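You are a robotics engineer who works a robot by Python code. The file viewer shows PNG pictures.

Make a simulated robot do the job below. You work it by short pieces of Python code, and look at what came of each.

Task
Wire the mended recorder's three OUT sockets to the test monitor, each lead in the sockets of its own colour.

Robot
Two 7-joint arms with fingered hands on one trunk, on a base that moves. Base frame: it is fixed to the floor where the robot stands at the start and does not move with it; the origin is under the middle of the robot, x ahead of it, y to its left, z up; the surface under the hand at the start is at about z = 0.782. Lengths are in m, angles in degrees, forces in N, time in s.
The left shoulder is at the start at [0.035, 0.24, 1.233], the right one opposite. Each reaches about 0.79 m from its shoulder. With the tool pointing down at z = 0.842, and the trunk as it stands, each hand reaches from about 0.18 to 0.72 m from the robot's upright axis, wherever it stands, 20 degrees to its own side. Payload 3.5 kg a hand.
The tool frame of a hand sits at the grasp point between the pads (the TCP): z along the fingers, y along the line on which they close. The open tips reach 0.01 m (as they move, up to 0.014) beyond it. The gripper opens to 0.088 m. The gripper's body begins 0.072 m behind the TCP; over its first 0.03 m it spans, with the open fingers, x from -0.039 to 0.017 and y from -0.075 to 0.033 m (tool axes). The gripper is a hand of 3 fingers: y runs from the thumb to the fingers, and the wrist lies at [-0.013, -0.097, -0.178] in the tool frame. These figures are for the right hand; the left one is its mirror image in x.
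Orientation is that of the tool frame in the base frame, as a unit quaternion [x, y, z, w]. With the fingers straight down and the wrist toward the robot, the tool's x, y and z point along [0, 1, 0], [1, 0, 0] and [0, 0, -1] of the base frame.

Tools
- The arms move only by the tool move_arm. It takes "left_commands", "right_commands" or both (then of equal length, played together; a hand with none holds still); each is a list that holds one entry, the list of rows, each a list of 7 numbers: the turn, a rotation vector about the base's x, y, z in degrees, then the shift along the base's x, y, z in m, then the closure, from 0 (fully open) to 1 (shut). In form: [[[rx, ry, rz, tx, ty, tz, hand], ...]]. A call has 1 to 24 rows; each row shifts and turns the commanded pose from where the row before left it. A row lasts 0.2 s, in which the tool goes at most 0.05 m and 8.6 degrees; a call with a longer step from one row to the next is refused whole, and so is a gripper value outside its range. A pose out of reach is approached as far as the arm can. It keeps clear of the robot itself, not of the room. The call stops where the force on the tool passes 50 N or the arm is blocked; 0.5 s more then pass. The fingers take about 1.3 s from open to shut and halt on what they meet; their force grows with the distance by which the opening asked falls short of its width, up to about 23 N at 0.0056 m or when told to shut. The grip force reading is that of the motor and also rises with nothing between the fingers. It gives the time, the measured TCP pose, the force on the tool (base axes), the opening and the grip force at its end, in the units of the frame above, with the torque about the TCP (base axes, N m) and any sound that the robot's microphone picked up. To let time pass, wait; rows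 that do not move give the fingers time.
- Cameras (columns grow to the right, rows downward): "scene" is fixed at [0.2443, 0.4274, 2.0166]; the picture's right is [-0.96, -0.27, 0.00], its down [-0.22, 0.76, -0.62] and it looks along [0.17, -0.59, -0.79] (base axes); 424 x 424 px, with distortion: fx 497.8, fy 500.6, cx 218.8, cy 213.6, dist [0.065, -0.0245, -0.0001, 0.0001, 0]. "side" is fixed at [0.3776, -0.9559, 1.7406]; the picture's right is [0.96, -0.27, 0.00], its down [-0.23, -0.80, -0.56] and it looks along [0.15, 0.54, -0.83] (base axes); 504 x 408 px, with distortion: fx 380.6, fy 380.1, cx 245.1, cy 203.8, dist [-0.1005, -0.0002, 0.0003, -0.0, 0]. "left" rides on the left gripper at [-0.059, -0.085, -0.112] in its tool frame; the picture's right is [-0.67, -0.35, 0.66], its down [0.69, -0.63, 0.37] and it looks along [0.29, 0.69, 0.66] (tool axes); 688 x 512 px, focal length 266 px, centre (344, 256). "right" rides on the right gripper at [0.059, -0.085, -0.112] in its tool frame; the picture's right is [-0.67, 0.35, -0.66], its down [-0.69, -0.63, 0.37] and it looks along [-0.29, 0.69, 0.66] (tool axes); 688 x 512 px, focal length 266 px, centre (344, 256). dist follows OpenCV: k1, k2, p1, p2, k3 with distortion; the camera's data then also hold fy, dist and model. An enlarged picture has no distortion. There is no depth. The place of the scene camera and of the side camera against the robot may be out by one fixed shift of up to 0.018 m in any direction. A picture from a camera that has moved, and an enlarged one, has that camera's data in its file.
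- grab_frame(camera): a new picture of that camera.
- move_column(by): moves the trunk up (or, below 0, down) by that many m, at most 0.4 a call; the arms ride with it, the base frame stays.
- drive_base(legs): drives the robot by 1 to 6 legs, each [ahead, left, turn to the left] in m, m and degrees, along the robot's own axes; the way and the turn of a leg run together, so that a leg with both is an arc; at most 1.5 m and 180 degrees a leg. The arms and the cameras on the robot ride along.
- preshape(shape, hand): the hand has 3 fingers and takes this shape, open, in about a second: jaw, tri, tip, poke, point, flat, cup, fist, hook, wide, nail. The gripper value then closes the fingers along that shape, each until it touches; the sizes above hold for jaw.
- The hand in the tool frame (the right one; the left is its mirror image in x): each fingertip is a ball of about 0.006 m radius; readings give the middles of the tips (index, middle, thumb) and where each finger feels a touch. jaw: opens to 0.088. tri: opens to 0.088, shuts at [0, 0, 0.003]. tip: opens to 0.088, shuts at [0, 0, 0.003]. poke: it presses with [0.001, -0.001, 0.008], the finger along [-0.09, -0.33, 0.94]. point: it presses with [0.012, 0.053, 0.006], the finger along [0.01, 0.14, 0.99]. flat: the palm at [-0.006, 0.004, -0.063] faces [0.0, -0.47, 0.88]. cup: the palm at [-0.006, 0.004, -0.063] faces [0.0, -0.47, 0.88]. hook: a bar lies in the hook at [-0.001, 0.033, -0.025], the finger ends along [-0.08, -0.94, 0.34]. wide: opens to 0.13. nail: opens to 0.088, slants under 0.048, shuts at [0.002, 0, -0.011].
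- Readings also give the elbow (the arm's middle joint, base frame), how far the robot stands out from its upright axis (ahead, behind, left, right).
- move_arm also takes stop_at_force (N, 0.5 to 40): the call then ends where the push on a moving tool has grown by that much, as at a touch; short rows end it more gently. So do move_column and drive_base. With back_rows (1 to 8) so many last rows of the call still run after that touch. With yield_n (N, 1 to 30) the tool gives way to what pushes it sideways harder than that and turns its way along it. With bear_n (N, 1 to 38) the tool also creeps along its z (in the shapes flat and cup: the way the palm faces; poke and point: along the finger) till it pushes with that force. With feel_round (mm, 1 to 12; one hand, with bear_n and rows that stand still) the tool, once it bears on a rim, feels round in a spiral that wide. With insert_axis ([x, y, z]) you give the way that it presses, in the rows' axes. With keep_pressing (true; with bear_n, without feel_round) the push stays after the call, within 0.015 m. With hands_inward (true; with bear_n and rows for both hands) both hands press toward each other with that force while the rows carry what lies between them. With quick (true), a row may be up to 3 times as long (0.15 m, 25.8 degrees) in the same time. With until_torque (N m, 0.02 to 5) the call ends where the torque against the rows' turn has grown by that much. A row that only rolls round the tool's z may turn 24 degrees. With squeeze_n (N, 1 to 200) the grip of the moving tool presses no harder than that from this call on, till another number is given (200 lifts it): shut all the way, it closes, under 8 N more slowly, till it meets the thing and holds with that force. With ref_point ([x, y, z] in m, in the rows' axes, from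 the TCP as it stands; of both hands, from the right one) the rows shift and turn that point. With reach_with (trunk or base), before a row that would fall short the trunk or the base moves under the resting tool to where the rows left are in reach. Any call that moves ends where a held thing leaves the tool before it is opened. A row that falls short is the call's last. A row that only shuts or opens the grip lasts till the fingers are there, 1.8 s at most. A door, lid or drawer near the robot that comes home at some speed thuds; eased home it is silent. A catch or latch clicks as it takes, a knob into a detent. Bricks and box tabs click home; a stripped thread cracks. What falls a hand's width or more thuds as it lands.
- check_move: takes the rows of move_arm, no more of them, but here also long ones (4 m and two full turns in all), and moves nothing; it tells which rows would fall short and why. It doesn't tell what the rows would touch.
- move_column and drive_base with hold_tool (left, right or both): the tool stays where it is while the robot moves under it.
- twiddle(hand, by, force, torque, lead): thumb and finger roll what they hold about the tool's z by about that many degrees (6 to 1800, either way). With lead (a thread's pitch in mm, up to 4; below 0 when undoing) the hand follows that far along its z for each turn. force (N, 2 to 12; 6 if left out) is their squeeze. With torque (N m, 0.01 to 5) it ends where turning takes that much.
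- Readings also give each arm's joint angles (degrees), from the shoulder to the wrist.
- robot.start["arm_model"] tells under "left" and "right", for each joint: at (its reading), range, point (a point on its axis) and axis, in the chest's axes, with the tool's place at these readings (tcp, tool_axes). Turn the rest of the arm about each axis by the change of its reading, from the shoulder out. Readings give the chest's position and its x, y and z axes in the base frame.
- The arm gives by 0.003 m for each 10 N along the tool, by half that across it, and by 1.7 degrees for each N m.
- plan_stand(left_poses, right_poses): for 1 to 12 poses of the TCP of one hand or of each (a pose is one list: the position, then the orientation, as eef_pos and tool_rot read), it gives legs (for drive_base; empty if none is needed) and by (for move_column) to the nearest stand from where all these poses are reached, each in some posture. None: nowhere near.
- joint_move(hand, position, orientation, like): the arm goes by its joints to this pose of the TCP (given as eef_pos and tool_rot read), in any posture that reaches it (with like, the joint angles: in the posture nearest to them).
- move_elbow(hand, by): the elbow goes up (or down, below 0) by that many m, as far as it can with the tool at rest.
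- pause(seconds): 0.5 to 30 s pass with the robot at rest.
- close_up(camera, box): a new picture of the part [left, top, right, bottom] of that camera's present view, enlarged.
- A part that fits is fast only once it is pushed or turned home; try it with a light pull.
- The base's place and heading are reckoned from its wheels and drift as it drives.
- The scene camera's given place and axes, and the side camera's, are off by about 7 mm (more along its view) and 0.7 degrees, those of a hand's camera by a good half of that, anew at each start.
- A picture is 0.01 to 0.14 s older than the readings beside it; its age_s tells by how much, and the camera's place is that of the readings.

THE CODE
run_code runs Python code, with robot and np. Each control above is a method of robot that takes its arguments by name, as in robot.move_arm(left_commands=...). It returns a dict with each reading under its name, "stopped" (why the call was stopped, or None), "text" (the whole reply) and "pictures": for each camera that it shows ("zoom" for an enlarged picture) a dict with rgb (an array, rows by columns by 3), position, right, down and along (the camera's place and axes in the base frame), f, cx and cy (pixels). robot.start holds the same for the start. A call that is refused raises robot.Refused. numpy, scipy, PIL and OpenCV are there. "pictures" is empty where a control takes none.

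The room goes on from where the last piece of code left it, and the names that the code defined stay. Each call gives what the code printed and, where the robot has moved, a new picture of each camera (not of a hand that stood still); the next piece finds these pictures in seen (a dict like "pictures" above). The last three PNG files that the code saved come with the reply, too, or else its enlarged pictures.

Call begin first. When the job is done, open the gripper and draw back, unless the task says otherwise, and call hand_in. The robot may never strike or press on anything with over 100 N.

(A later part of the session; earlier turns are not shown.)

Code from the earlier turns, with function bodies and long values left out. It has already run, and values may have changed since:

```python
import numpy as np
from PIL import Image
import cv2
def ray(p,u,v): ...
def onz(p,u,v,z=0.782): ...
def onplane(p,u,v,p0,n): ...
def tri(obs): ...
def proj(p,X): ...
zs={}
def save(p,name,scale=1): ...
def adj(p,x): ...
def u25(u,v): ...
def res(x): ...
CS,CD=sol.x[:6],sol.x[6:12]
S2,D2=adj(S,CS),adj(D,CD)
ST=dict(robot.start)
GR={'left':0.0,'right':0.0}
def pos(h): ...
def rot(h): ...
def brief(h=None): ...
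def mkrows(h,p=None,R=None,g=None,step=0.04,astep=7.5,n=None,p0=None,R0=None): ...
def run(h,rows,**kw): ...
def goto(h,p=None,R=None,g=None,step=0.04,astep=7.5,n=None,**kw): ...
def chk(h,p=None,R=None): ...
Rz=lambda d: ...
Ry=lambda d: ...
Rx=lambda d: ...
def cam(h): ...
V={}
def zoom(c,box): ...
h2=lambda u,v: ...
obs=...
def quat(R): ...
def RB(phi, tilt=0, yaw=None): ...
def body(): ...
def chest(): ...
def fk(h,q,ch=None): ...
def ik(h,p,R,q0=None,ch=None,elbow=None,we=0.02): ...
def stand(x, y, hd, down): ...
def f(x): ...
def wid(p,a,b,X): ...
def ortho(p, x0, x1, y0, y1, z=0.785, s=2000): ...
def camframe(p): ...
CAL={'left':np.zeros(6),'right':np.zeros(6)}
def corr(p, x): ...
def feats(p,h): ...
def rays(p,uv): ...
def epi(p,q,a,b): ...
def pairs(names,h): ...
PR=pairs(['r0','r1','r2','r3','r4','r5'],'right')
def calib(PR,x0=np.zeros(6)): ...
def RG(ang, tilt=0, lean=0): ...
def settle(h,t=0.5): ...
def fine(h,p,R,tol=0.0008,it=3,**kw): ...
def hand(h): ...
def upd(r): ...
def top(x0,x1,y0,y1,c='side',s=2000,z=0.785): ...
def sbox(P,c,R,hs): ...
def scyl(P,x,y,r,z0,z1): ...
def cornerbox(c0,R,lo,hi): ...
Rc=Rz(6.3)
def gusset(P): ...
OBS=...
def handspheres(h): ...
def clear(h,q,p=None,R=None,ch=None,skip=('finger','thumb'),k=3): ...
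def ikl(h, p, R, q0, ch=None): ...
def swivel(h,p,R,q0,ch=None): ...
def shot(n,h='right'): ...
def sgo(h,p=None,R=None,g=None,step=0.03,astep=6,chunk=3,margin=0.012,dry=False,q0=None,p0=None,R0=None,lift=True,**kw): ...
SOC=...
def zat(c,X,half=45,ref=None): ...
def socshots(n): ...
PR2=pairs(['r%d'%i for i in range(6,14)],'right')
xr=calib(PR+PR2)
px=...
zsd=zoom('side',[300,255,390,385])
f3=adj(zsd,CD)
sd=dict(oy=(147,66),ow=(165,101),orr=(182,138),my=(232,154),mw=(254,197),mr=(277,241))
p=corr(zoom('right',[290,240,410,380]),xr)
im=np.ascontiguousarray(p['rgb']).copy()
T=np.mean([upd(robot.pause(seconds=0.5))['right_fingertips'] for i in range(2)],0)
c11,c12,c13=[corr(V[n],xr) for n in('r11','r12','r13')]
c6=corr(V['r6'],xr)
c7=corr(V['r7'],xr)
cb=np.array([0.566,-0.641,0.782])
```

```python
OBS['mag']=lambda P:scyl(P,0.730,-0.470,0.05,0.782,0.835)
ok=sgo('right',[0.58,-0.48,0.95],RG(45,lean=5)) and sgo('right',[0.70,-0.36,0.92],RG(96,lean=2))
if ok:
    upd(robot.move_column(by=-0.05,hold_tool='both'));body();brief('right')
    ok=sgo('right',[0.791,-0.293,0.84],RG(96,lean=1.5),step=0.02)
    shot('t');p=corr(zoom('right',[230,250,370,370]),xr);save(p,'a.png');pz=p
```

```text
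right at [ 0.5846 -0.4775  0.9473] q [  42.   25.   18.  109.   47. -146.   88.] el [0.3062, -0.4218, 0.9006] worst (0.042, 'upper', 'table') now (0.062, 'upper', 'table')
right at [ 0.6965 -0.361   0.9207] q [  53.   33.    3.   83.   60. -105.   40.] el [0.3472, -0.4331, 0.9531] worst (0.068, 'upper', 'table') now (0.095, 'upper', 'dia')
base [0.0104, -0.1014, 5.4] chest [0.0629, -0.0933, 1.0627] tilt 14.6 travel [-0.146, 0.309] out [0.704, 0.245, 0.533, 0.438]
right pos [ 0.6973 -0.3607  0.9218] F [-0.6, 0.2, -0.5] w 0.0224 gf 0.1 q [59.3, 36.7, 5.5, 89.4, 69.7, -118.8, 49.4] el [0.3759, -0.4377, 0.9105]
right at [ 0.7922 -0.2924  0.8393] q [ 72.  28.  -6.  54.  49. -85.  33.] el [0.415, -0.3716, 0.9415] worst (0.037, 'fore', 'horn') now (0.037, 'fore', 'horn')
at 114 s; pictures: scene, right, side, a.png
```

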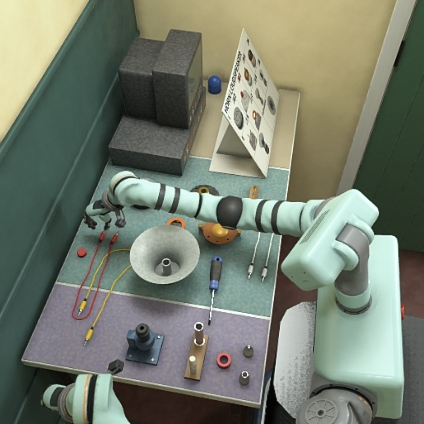

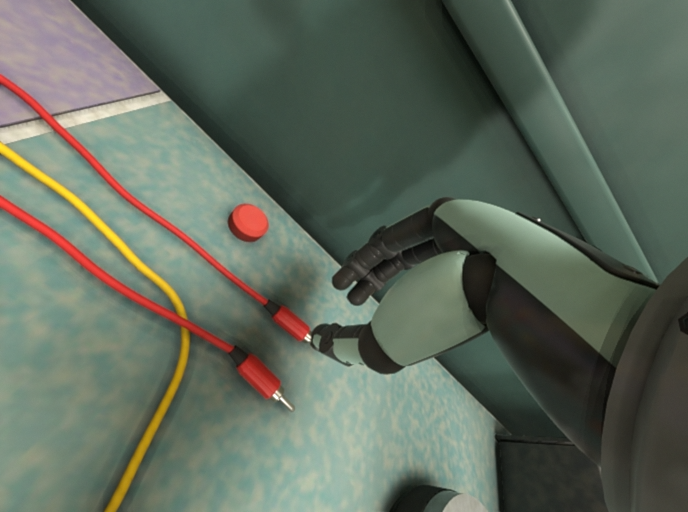

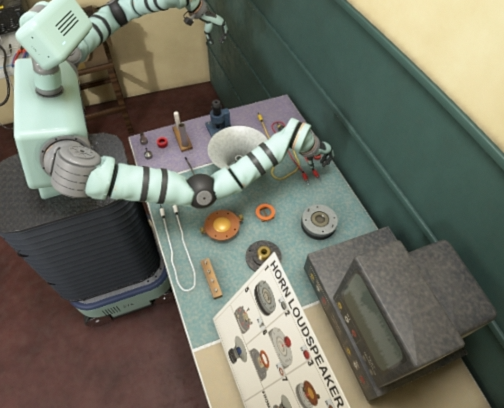

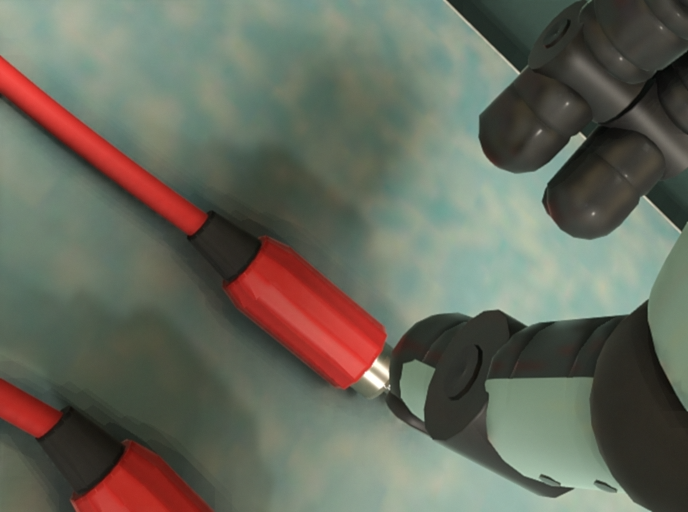

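```python
A,B,C=[onz(pz,*uv,.788) for uv in[(362,360),(243,262),(198,224)]];print(A,B,C,np.linalg.norm(A-B),np.degrees(np.arctan2(*(C-A)[1::-1])))
print(tri([(pz,198,224),(c6,160,102)]))
def grab(h,c,R,gpre=0.79,press=5,sq=7,zt=0.80):
    if not sgo(h,[c[0],c[1],zt+0.006],R,step=0.012): return False
    fine(h,[c[0],c[1],zt],R,it=2,step=0.003)
    run(h,[[0,0,0,0,0,0,gpre]])
    run(h,[[0,0,0,0,0,0,gpre]]*8,bear_n=press);hand(h)
    run(h,[[0,0,0,0,0,0,1.0]]*3,bear_n=press,squeeze_n=sq);hand(h);return True
upd(robot.move_elbow(hand='right',by=0.05));brief('right')
hd=np.degrees(np.arctan2(*(C-A)[1::-1]));c=A+(B-A)/np.linalg.norm(B-A)*0.0135
if grab('right',c,RG(hd,lean=1.5)):
    save(zoom('right',[270,260,390,360]),'a.png')
    run('right',[[0,0,0,0,0,0.004,1.0]]*3);hand('right')
    save(zoom('right',[270,260,390,360]),'b.png')
```

```text
[ 0.7945 -0.3033  0.788 ] [ 0.792  -0.2783  0.788 ] [ 0.7912 -0.2693  0.788 ] 0.025063932728114843 95.56691260830524
(array([ 0.7961, -0.271 ,  0.7802]), array([0.0004, 0.0004]))
right pos [ 0.7913 -0.2924  0.8391] F [-0.3, 0.5, -0.1] w 0.0224 gf 0.0 q [77.7, 42.6, -40.4, 54.6, 70.0, -72.2, 42.9] el [0.4225, -0.4199, 0.9935]
right at [ 0.7921 -0.291   0.8057] q [ 76.  40. -41.  52.  68. -68.  41.] el [0.4145, -0.4117, 0.9799] worst (0.02, 'cam', 'horn') now (0.02, 'cam', 'horn')
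fine err [-0.0468  1.1747 -1.5   ]
right p [ 0.7915 -0.2898  0.7903] w 0.017 gf 0.0 F [-0.37, -0.49, 2.34] [-1.4, -0.2, 6.4] 
   tips [[0.0051, 0.0148, 0.0044], [-0.0084, 0.0154, 0.0041], [-0.0004, -0.0159, 0.0031]] 
   touch [None, None, [0.0017, -0.0181, 0.0108]]
right p [ 0.7916 -0.2896  0.7907] w 0.0028 gf 6.9 F [-1.77, -0.33, 3.97] [-2.7, -0.5, 4.2] 
   tips [[0.0048, 0.0073, 0.0029], [-0.0095, 0.0071, 0.0027], [-0.001, -0.0123, 0.0029]] 
   touch [[0.0051, 0.0032, 0.0049], [-0.0096, 0.003, 0.0035], [0.0004, -0.0113, 0.0063]]
right p [ 0.793  -0.2908  0.8043] w 0.0027 gf 7.1 F None [0.0, 0.2, 0.4] 
   tips [[0.0048, 0.0073, 0.0029], [-0.0095, 0.0071, 0.0027], [-0.001, -0.0123, 0.0029]] 
   touch [[0.0061, 0.0026, 0.004], [-0.0105, 0.0026, 0.0043], [-0.001, -0.0069, 0.003]]
at 124 s; pictures: scene, right, side, a.png, b.png
```

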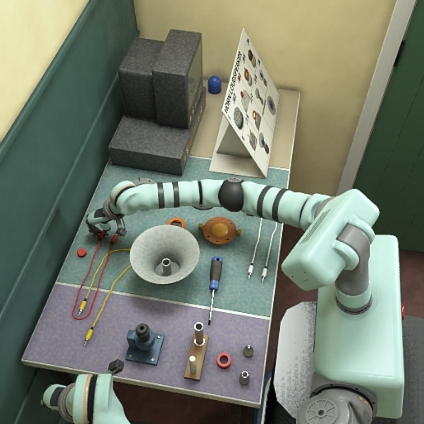

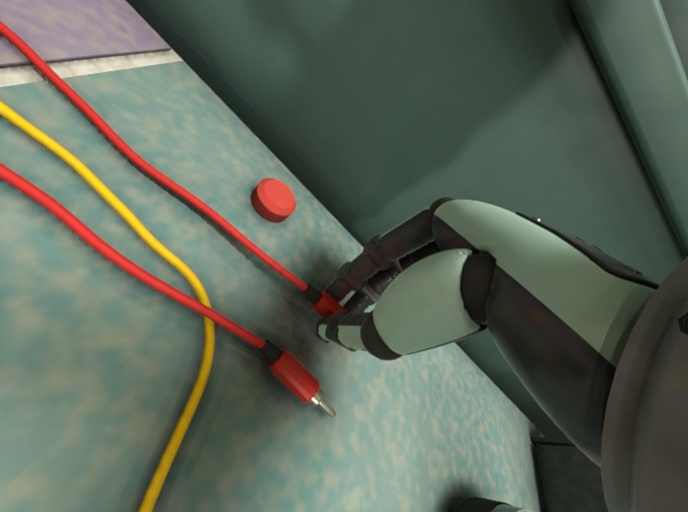

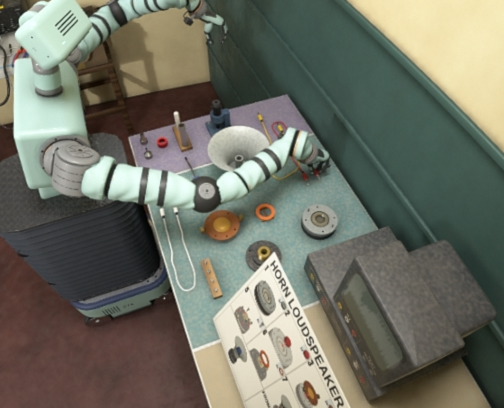

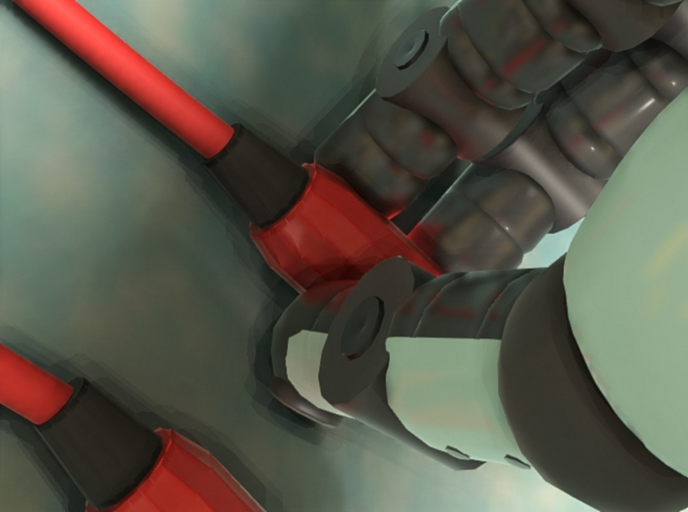

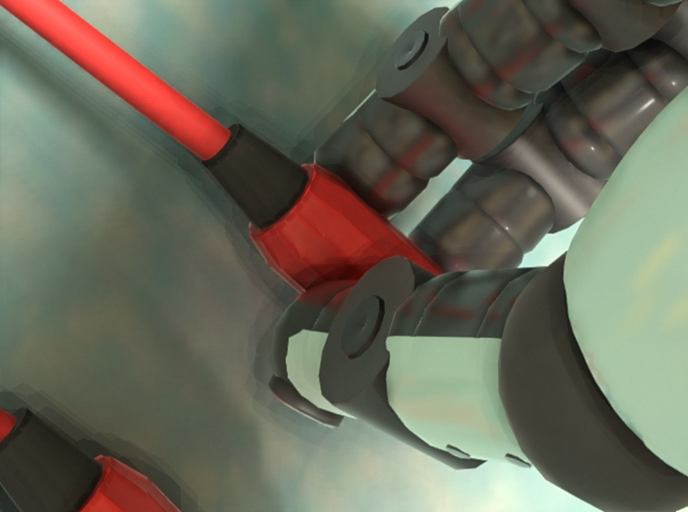

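```python
def lw(ok=True):
    return ok and ST['right_width']>0.0012
ok=True
for p,l in[([0.785,-0.275,0.87],4),([0.775,-0.20,0.95],15),([0.76,-0.135,1.02],30),([0.745,-0.125,1.08],40)]:
    ok=lw(sgo('right',p,RG(95,lean=l),step=0.015,astep=4,chunk=4))
    if not ok:break
hand('right')
save(zoom('side',[225,60,345,190]),'a.png');save(zoom('scene',[30,200,170,360]),'b.png',1.5)
```

```text
right at [ 0.786  -0.2732  0.8705] q [ 78.  44. -39.  62.  68. -77.  50.] el [0.4163, -0.4215, 0.9935] worst (0.024, 'cam', 'horn') now (0.061, 'cam', 'horn')
right at [ 0.7748 -0.2022  0.9467] q [ 81.  42. -39.  76.  59. -83.  66.] el [0.4249, -0.4054, 1.0076] worst (0.067, 'cam', 'horn') now (0.098, 'palm', 'horn')
stopped: stopped in row 3 (right hand): the held thing left the tool; the commanded pose is now the measured one
right p [ 0.7668 -0.1556  1.    ] w 0.0001 gf 7.6 F None [0.6, 0.4, -0.6] 
   tips [[0.0054, 0.0024, 0.0028], [-0.0084, 0.0029, 0.0015], [0.0, -0.0034, 0.002]] 
   touch None
at 131 s; pictures: scene, right, side, a.png, b.png
```

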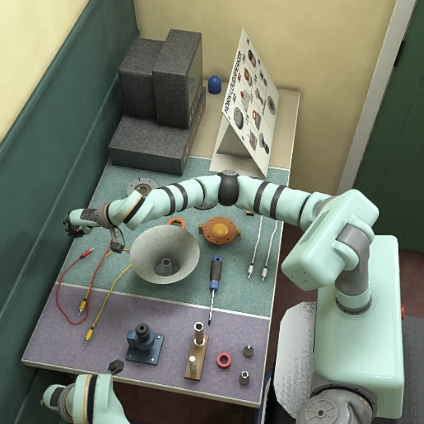

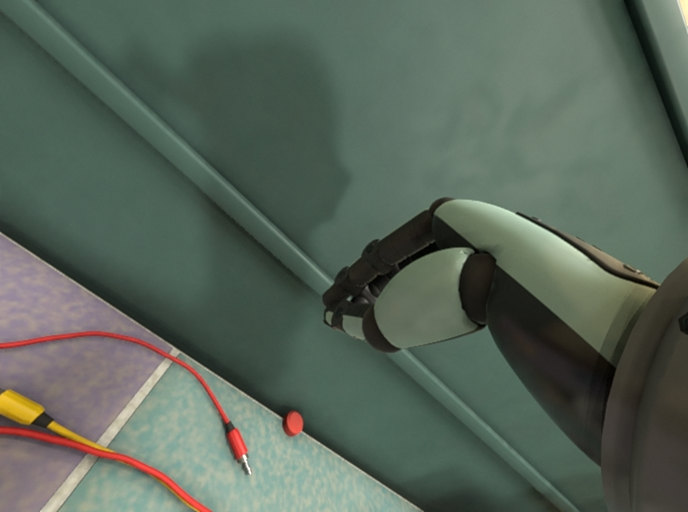

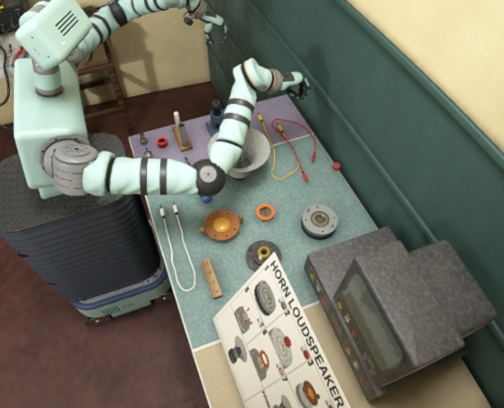

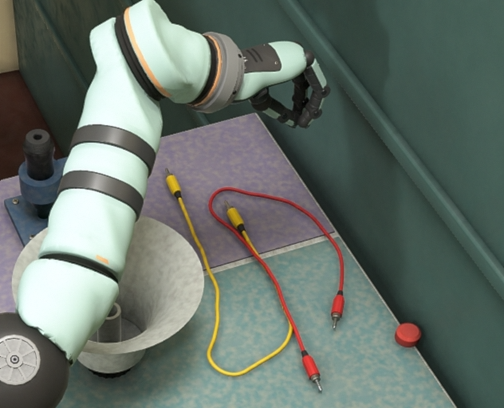

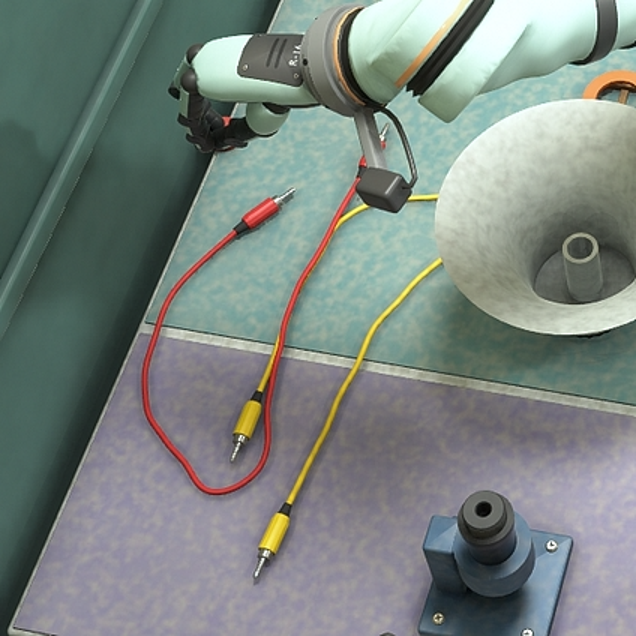

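```python
shot('t');z1=corr(zoom('right',[200,390,330,490]),xr);save(z1,'c.png')
ok=sgo('right',[0.74,-0.40,0.95],RG(80,lean=15),g=0.6)
shot('t2')
top(0.62,0.95,-0.40,0.08,s=2500).save('a.png')
top(0.62,0.95,-0.40,0.08,'scene',s=2500).save('b.png')
print(onz(z1,486,165,.79))
```

```text
right at [ 0.74   -0.3961  0.9494] q [ 67.  64. -30.  87.  65. -85.  70.] el [0.3599, -0.5233, 1.0096] worst (0.109, 'fore', 'horn') now (0.117, 'cam', 'horn')
[ 0.8683 -0.2784  0.79  ]
at 136 s; pictures: scene, right, side, c.png, a.png, b.png
```

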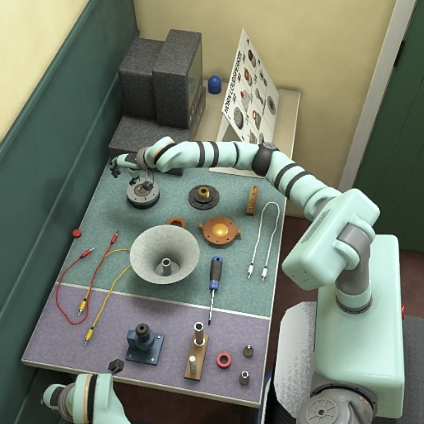

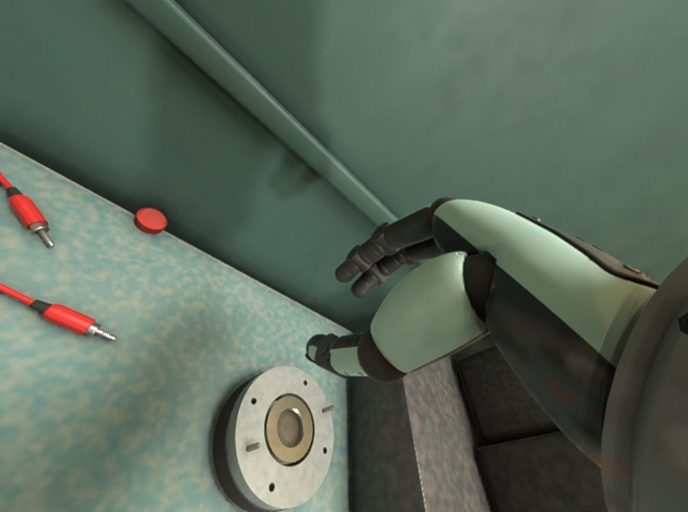

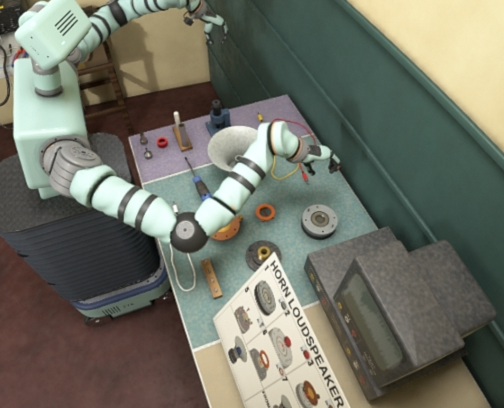

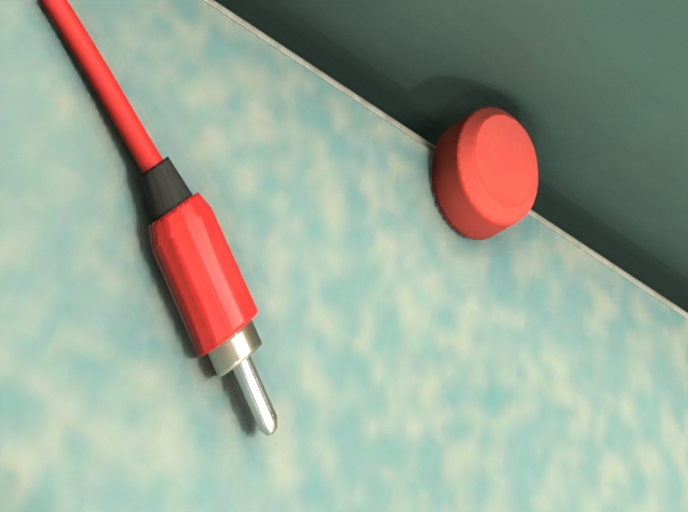

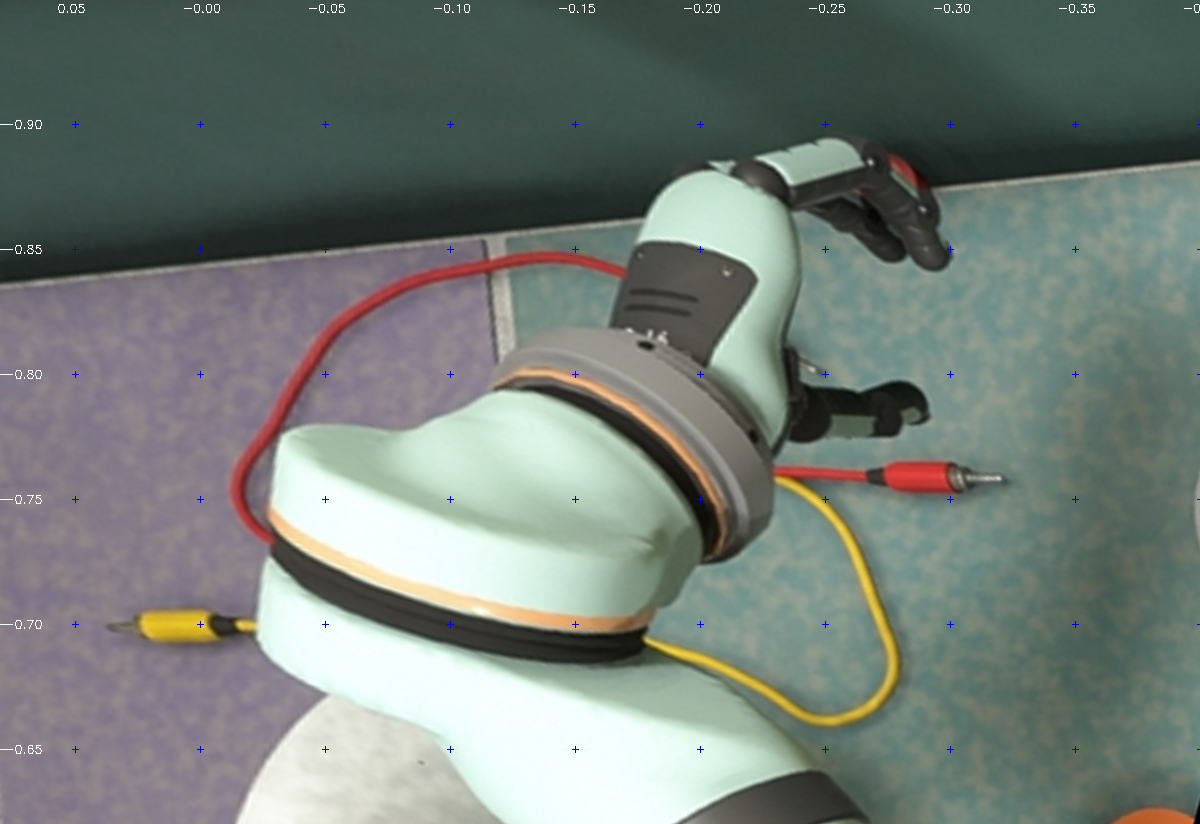

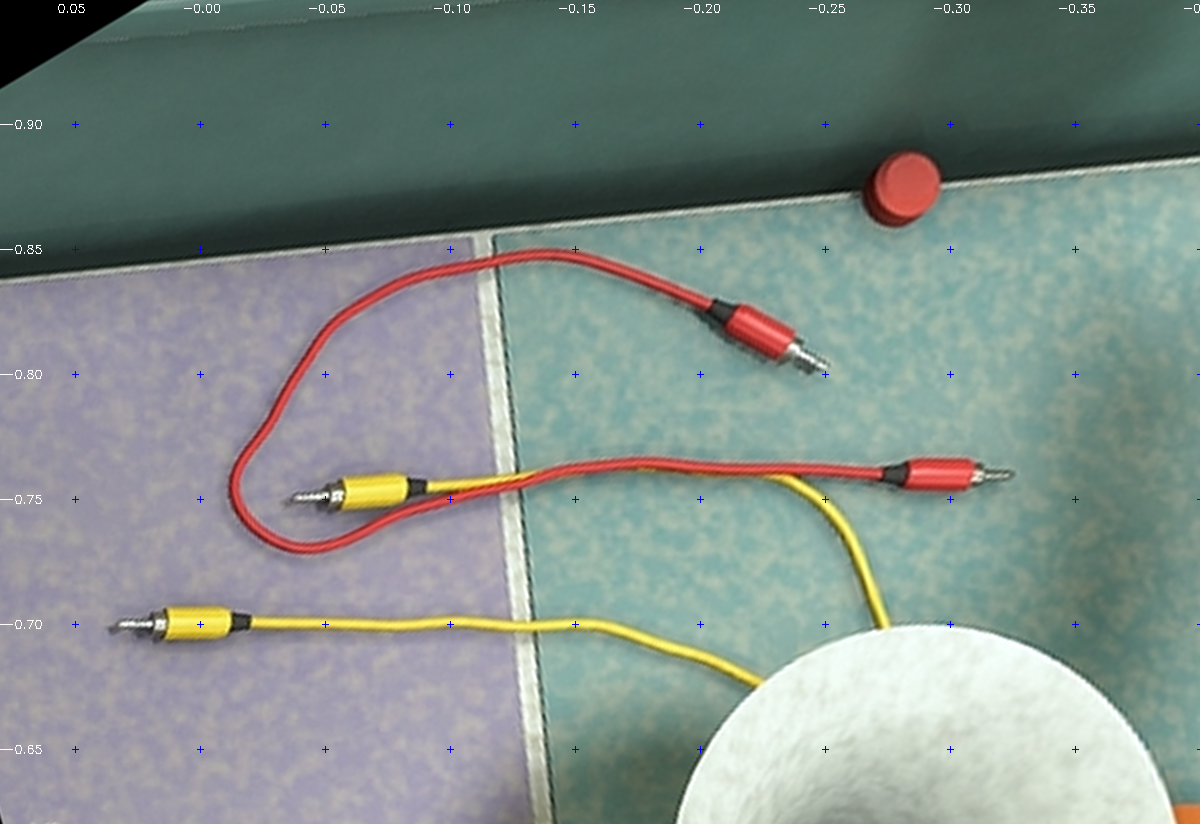

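```python
z2=corr(zoom('right',[95,180,205,262]),xr);save(z2,'a.png')
def plane(p,a,b):
    o,d=ray(p,*a);o,e=ray(p,*b);n=np.cross(d,e);n/=np.linalg.norm(n);return n,n@o
ct2=corr(V['t2'],xr);ct=corr(V['t'],xr)
pls=[plane(ct2,(130,0),(385,222)),plane(c7,(340,0),(462,196)),plane(c6,(300,0),(470,178)),plane(corr(V['r0'],xr),(345,0),(490,200)),plane(ct,(0,-5),(322,290))]
for y in(-0.1,-0.28,-0.45):
    A=np.array([[n[0],n[2]] for n,d in pls]);b_=np.array([d-n[1]*y for n,d in pls]);s=np.linalg.lstsq(A,b_,rcond=None)[0];print(y,s,A@s-b_)
print(onz(ct2,0,144,.78),onz(ct2,345,332,.78))
for n in ['r6','r7','r8','r9']: print(n,V[n]['position'])
```

```text
-0.1 [0.8386 0.9554] [-0.0083  0.0003  0.0045  0.0009  0.0027]
-0.28 [0.8634 0.9526] [-0.0036 -0.0004  0.0034 -0.      0.0006]
-0.45 [0.8868 0.95  ] [ 0.0009 -0.0011  0.0024 -0.0009 -0.0013]
[ 0.8605 -0.1701  0.78  ] [ 0.8933 -0.5666  0.78  ]
r6 [ 0.4734 -0.354   1.0883]
r7 [ 0.4935 -0.4241  1.0352]
r8 [ 0.5278 -0.3355  0.9703]
r9 [ 0.5691 -0.4242  1.0471]
at 136 s; pictures: a.png
```

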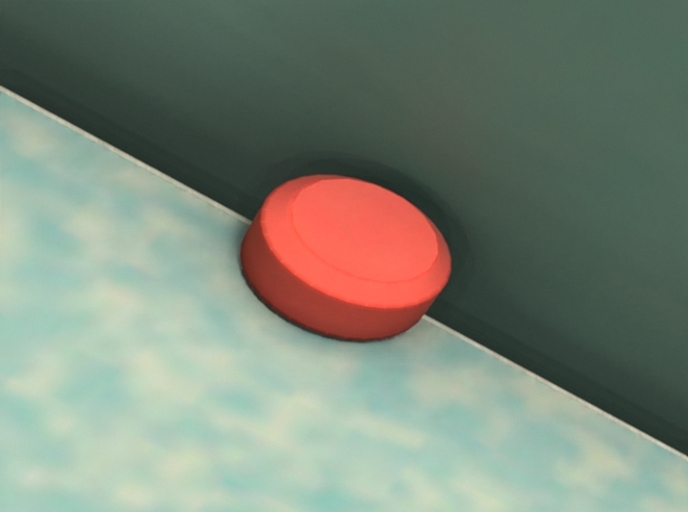

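```python
CAP,e=tri([(z2,366,228),(z1,502,160)]);print(CAP,e)
print(onz(z2,0,88,.78),onz(z2,688,460,.78),onz(z2,241,257,.78),onz(z2,440,300,.786))
OBS['wall']=cornerbox([0.883,-0.28,0],Rz(5.5),[0,-2,0],[1,1,2.5])
OBS['rail']=cornerbox([0.866,-0.28,0],Rz(5.5),[0,-2,0.935],[1,1,0.975])
def stand(x,y,hd,down):
    d=[0,0.015,0.085,0.155,0.205,0.31];cx=[-0.0141,-0.0085,0.0118,0.0415,0.066,0.115];cz=[1.2333,1.2193,1.1483,1.0733,1.016,0.895];tl=[3.4,4.1,8.1,13.7,18.4,28]
    return Rz(hd)@np.array([np.interp(down,d,cx),0,np.interp(down,d,cz)])+[x,y,0],Rz(hd)@Ry(np.interp(down,d,tl))
for hd_,t in[(174,-42),(174,-47),(166,-42)]:
  R=RG(hd_,tilt=t)
  for dn in(0.2,0.25,0.3):
    ch=stand(0.0105,-0.1015,5.4,dn)
    print(hd_,t,dn,[(a,q.round(0),round(float(e),4),el.round(2),c[:2]) for a,q,e,el,c in swivel('right',[CAP[0]-0.002,CAP[1],0.789],R,[70,30,-35,40,45,-60,-30],ch)[4:5]])
hz=adj(zs['h'],CS)
print([onz(hz,u/2,v/2,z).round(3) for u,v,z in[(330,405,.95),(275,710,.95),(300,510,.77),(270,600,.6),(240,700,.4)]])
```

```text
[ 0.8711 -0.2815  0.7919] [0.0005 0.0005]
[ 0.8676 -0.2345  0.78  ] [ 0.8773 -0.3406  0.78  ] [ 0.864  -0.2712  0.78  ] [ 0.8727 -0.2954  0.786 ]
174 -42 0.2 [(80, array([  90.,   32.,  -32.,   12.,  111.,  -55., -103.]), 0.0079, array([ 0.45, -0.34,  0.97]), [(0.023, 'fore', 'horn'), (0.031, 'cam', 'table')])]
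174 -42 0.25 [(80, array([ 94.,  48., -54.,  39., 121., -54., -82.]), 0.0001, array([ 0.47, -0.41,  0.93]), [(0.031, 'cam', 'table'), (0.035, 'palm', 'wall')])]
174 -42 0.3 [(80, array([100.,  58., -54.,  54., 117., -57., -68.]), 0.0, array([ 0.48, -0.45,  0.89]), [(0.028, 'upper', 'dia'), (0.031, 'cam', 'table')])]
174 -47 0.2 [(80, array([  88.,   30.,  -18.,   13.,  100.,  -54., -108.]), 0.0017, array([ 0.45, -0.35,  0.97]), [(0.018, 'fore', 'horn'), (0.019, 'cam', 'table')])]
174 -47 0.25 [(80, array([ 91.,  51., -54.,  47., 117., -46., -83.]), 0.0, array([ 0.46, -0.43,  0.92]), [(0.019, 'cam', 'table'), (0.037, 'cam', 'mag')])]
174 -47 0.3 [(80, array([ 97.,  61., -53.,  60., 112., -50., -69.]), 0.0, array([ 0.47, -0.46,  0.89]), [(0.019, 'cam', 'table'), (0.02, 'upper', 'dia')])]
166 -42 0.2 [(80, array([ 89.,  30., -23.,  14.,  94., -51., -93.]), 0.0007, array([ 0.45, -0.34,  0.97]), [(0.016, 'fore', 'horn'), (0.031, 'cam', 'table')])]
166 -42 0.25 [(80, array([ 92.,  50., -55.,  47., 107., -47., -65.]), 0.0, array([ 0.46, -0.42,  0.93]), [(0.031, 'cam', 'table'), (0.032, 'palm', 'wall')])]
166 -42 0.3 [(80, array([ 99.,  59., -54.,  60., 104., -53., -52.]), 0.0, array([ 0.47, -0.45,  0.89]), [(0.025, 'upper', 'dia'), (0.031, 'cam', 'table')])]
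[array([ 0.169, -0.087,  0.95 ]), array([0.166, 0.075, 0.95 ]), array([ 0.162, -0.103,  0.77 ]), array([ 0.16 , -0.111,  0.6  ]), array([ 0.156, -0.109,  0.4  ])]
at 136 s; pictures: none, as the robot has not moved
```

```python
upd(robot.preshape(shape='tip',hand='right'));GR['right']=0
for g in(0.72,0.56):
    run('right',[[0,0,0,0,0,0,g]]);settle('right');print(g,ST['right_width'],ST['right_fingertips'])
Rcap=RG(182,tilt=-42)
ok=sgo('right',[0.78,-0.37,0.93],RG(135,tilt=-25,lean=5))
if ok:
    upd(robot.move_column(by=-0.05,hold_tool='both'));body();brief()
    ok=sgo('right',[0.80,-0.32,0.88],Rcap)
if ok:
    upd(robot.move_elbow(hand='right',by=0.05))
    upd(robot.move_column(by=-0.05,hold_tool='both'));body();brief();print(clear('right',ST['right_joint angles']))
```

```text
0.72 0.0237 [[0.0016, 0.0179, 0.0032], [-0.0063, -0.0029, -0.0402], [0.0001, -0.0183, 0.0025]]
0.56 0.0386 [[-0.0001, 0.0266, 0.003], [-0.0063, -0.0029, -0.0402], [-0.0002, -0.0264, 0.0029]]
right at [ 0.7803 -0.3733  0.9306] q [ 74.  58. -32.  67.  86. -70. -12.] el [0.387, -0.4934, 1.0151] worst (0.092, 'palm', 'rail') now (0.092, 'palm', 'rail')
base [0.0104, -0.1014, 5.4] chest [0.0887, -0.0918, 1.005] tilt 19.5 travel [-0.096, 0.358] out [0.767, 0.245, 0.535, 0.515]
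left pos [0.603  0.2186 0.9803] F [0.0, 0.1, -0.2] w 0.0204 gf 0.1 q [87.7, 73.6, -34.2, 101.7, 107.2, -108.5, 73.8] el [0.3045, 0.3889, 1.0239]
right pos [ 0.7786 -0.3731  0.9322] F [-0.2, 0.2, 0.0] w 0.0386 gf 0.1 q [81.5, 65.2, -31.0, 74.4, 92.3, -78.5, -5.0] el [0.4027, -0.5055, 0.9819]
right at [ 0.8017 -0.3205  0.8783] q [ 76.  54. -21.  62. 110. -78. -70.] el [0.4199, -0.4708, 0.937] worst (0.07, 'cam', 'mag') now (0.07, 'cam', 'mag')
base [0.0104, -0.1014, 5.4] chest [0.1153, -0.0892, 0.9446] tilt 24.9 travel [-0.046, 0.408] out [0.777, 0.247, 0.533, 0.515]
left pos [0.6012 0.2191 0.98  ] F [-0.5, -0.6, -0.5] w 0.0204 gf 0.1 q [102.5, 77.8, -34.8, 101.1, 118.8, -118.4, 79.2] el [0.3245, 0.3931, 0.9981]
right pos [ 0.8003 -0.32    0.8806] F [-0.1, -0.1, -0.3] w 0.0387 gf 0.0 q [95.5, 72.8, -50.4, 70.5, 129.3, -65.2, -69.1] el [0.4248, -0.5127, 0.9539]
[(0.076, 'cam', 'mag'), (0.085, 'upper', 'strip'), (0.093, 'palm', 'rail')]
at 151 s; pictures: scene, right, side
```

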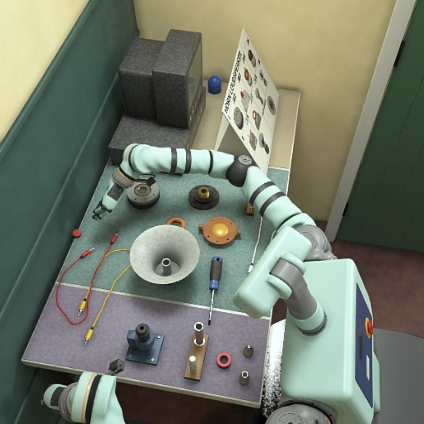

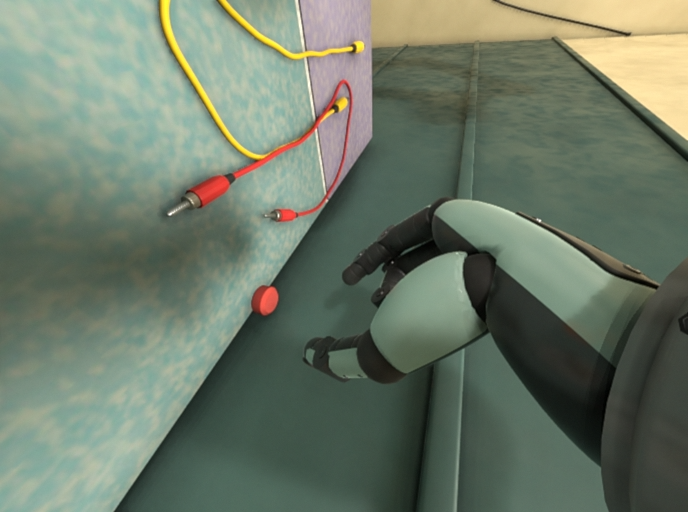

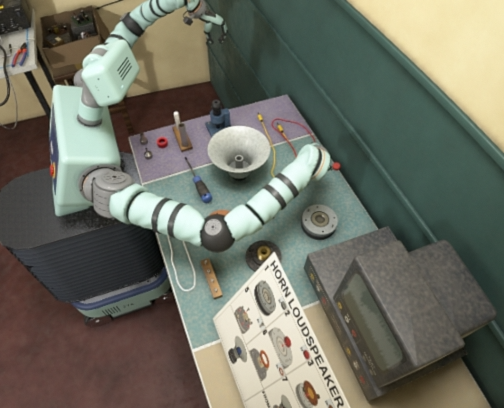

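```python
zt=Rcap[:,2];tgt=np.array([CAP[0],CAP[1],0.7882])-0.003*zt
z3=corr(zat('right',CAP,45),xr)
ok=sgo('right',tgt-0.022*zt,Rcap,step=0.015)
settle('right');print(tgt,pos('right'))
z4=corr(zat('right',pos('right')+0.012*zt,75),xr)
def mark(p,pts,name,rad=None):
    im=np.ascontiguousarray(p['rgb']).copy()
    for X in pts:
        c=proj(p,X);cv2.drawMarker(im,tuple(int(round(x)) for x in c),(0,0,255),0,12,1)
    Image.fromarray(im).save(name)
mark(z3,[CAP],'a.png');mark(z4,[CAP]+[pos('right')+rot('right')@t for t in ST['right_fingertips']],'b.png')
save(zoom('scene',[50,205,115,270]),'c.png')
```

```text
right at [ 0.8558 -0.2815  0.8076] q [ 95.  57. -50.  51. 125. -62. -79.] el [0.4681, -0.4471, 0.9199] worst (0.022, 'cam', 'mag') now (0.023, 'cam', 'mag')
[ 0.8691 -0.2816  0.7904] [ 0.8557 -0.2818  0.8074]
at 154 s; pictures: scene, right, side, a.png, b.png, c.png
```

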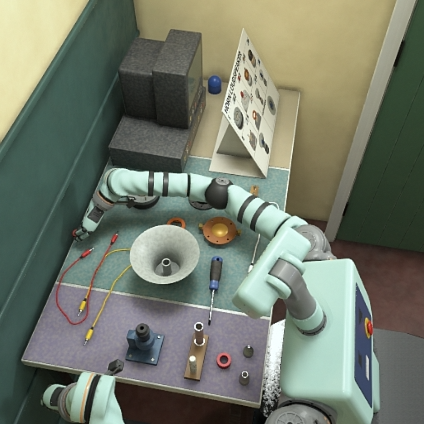

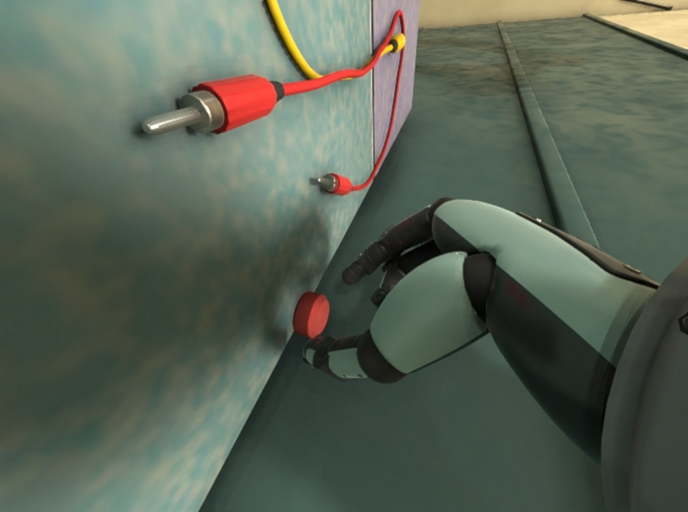

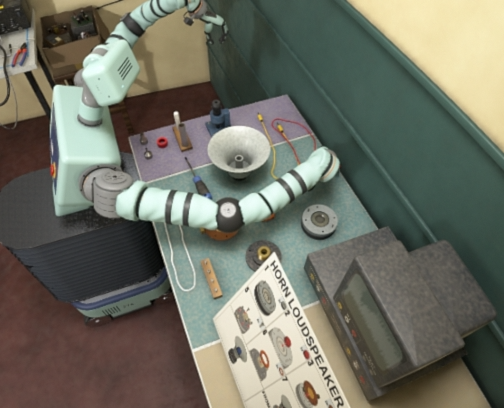

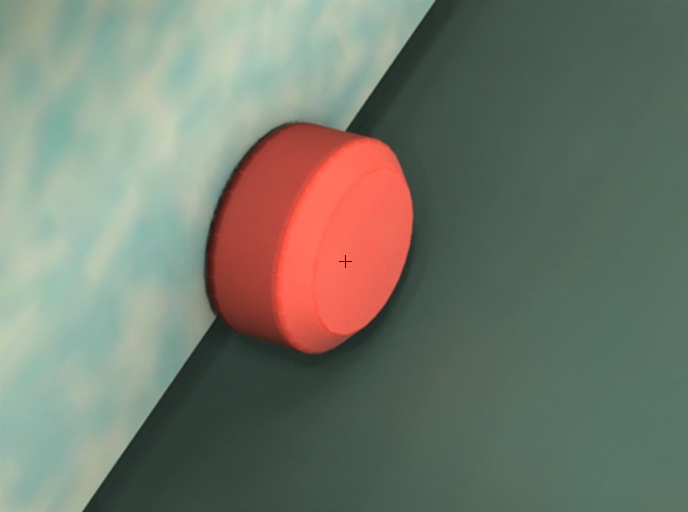

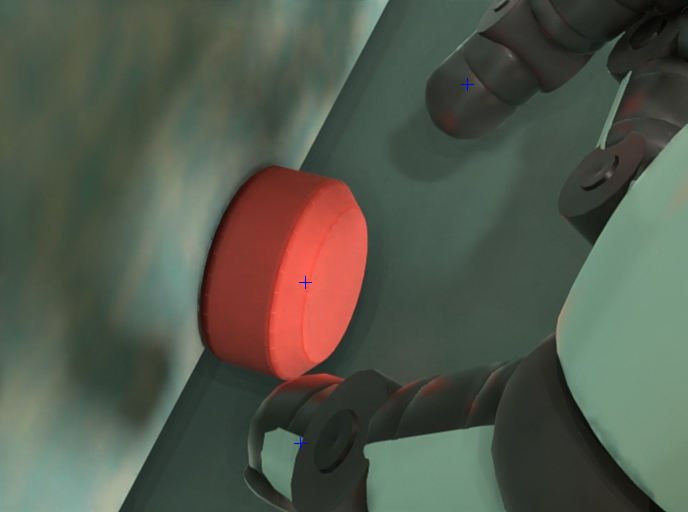

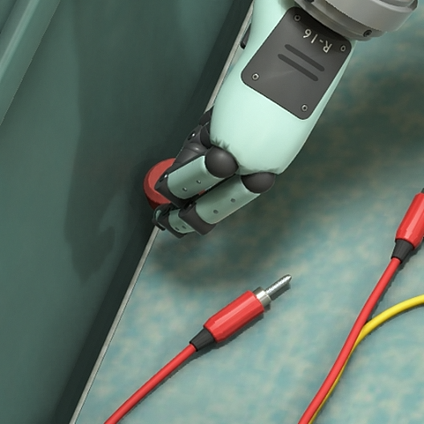

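```python
print(tri([(z3,363,251),(z4,336,283)]))
print(tri([(z3,363,251),(z4,336,283),(z2,366,228),(z1,502,160)]))
X=tri([(z3,363,251),(z4,336,283)])[0]
print('dia',wid(z4,(272,166),(222,362),X),wid(z3,(303,122),(240,332),X),wid(z2,(255,222),(436,300),CAP))
# table edge from the two close views
pls=[plane(z3,(435,0),(84,512)),plane(z4,(388,0),(121,512))]
A=np.array([[n[0],n[2]] for n,d in pls]);b_=np.array([d-n[1]*-0.28 for n,d in pls]);print(np.linalg.solve(A,b_))
```

```text
(array([ 0.8622, -0.2859,  0.7993]), array([0.0004, 0.0004]))
(array([ 0.8693, -0.281 ,  0.7948]), array([0.0004, 0.0016, 0.001 , 0.0014]))
dia 22.98152650771192 23.877482357404972 25.479422622751006
[0.8598 0.7892]
at 154 s; pictures: none, as the robot has not moved
```

```python
CAP2=np.array([0.870,-0.280,0.7955])
tgt=np.array([CAP2[0]+0.0005,CAP2[1],0.7905])-0.003*zt
fine('right',tgt+[-0.003,0,0.012],Rcap,step=0.003,it=2)
r=goto('right',tgt,Rcap,step=0.0015,stop_at_force=2.0);settle('right');hand('right')
z5=corr(zat('right',pos('right')+0.003*zt,75),xr)
mark(z5,[CAP2]+[pos('right')+rot('right')@t for t in ST['right_fingertips']],'b.png')
save(zoom('scene',[50,205,115,270]),'c.png');save(zoom('side',[300,135,370,195]),'a.png')
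```

```text
fine err [-2.2062 -0.7701  0.1294]
right p [ 0.8666 -0.281   0.7934] w 0.0387 gf 0.1 F [-0.26, -0.1, -0.01] [-0.7, 0.2, 0.6] 
   tips [[-0.0001, 0.0266, 0.003], [-0.0063, -0.0029, -0.0402], [-0.0002, -0.0264, 0.0029]] 
   touch None
at 161 s; pictures: scene, right, side, b.png, c.png, a.png
```

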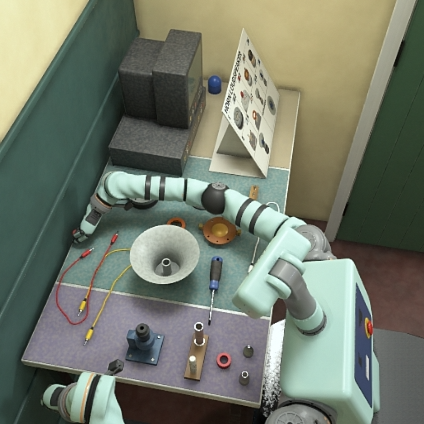

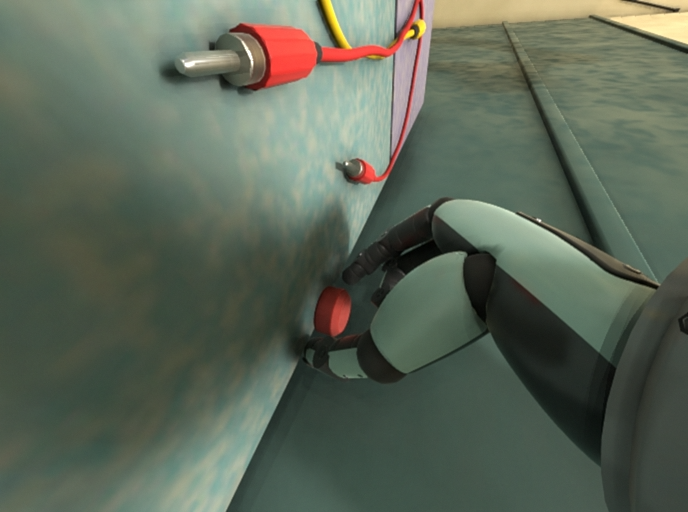

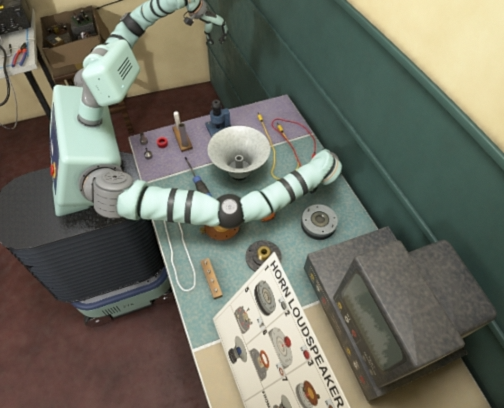

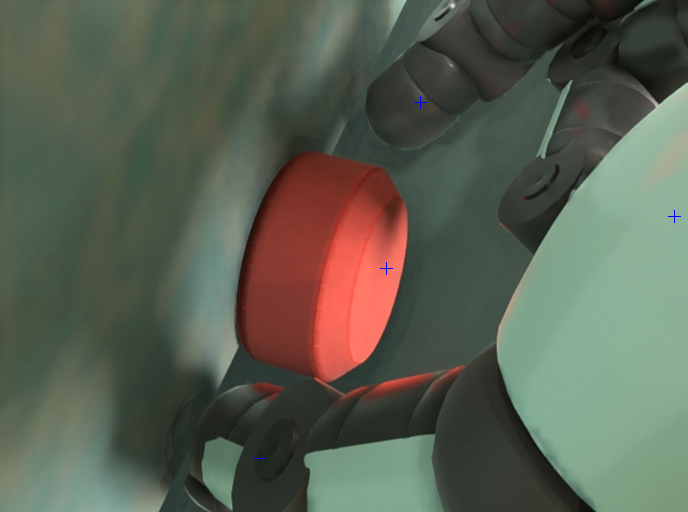

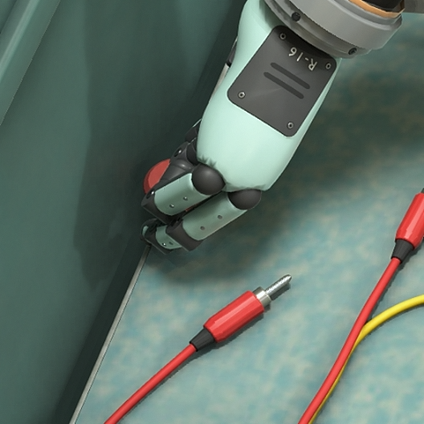

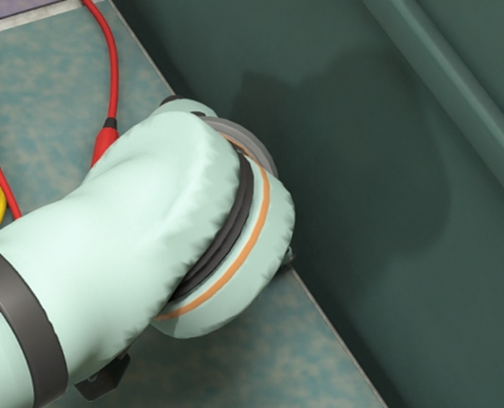

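```python
run('right',[[0,0,0,0.001,0.0002,-0.0006,0.56]]*2+[[0,0,0,0,0,0,0.56]]);print(pos('right'))
run('right',[[0,0,0,0,0,0,0.66]]);save(zoom('right',[270,255,410,375]),'a.png')
run('right',[[0,0,0,0,0,0,1.0]],squeeze_n=5);settle('right');hand('right')
save(zoom('right',[270,255,410,375]),'b.png')
if ST['right_width']>0.012:
    run('right',[[0,0,0,-0.004,0,0.0004,1.0]]*6);hand('right');save(zoom('right',[270,255,410,375]),'c.png')
```

```text
[ 0.8668 -0.2787  0.7912]
right p [ 0.8677 -0.2785  0.7912] w 0.0234 gf 2.5 F [0.72, -0.33, 0.39] [0.5, 0.4, 0.8] 
   tips [[-0.0001, 0.0171, 0.0029], [-0.007, -0.0029, -0.0427], [-0.0003, -0.0179, 0.0026]] 
   touch [[0.0, 0.0125, 0.0028], None, [-0.0008, -0.0142, 0.0037]]
right p [ 0.8445 -0.2807  0.7945] w 0.0233 gf 3.1 F None [0.5, 0.3, 0.9] 
   tips [[-0.0001, 0.0171, 0.0029], [-0.0065, -0.0023, -0.0444], [0.001, -0.018, 0.0029]] 
   touch [[0.0003, 0.0133, 0.0034], None, [0.0005, -0.0122, 0.0022]]
at 166 s; pictures: scene, right, side, a.png, b.png, c.png
```

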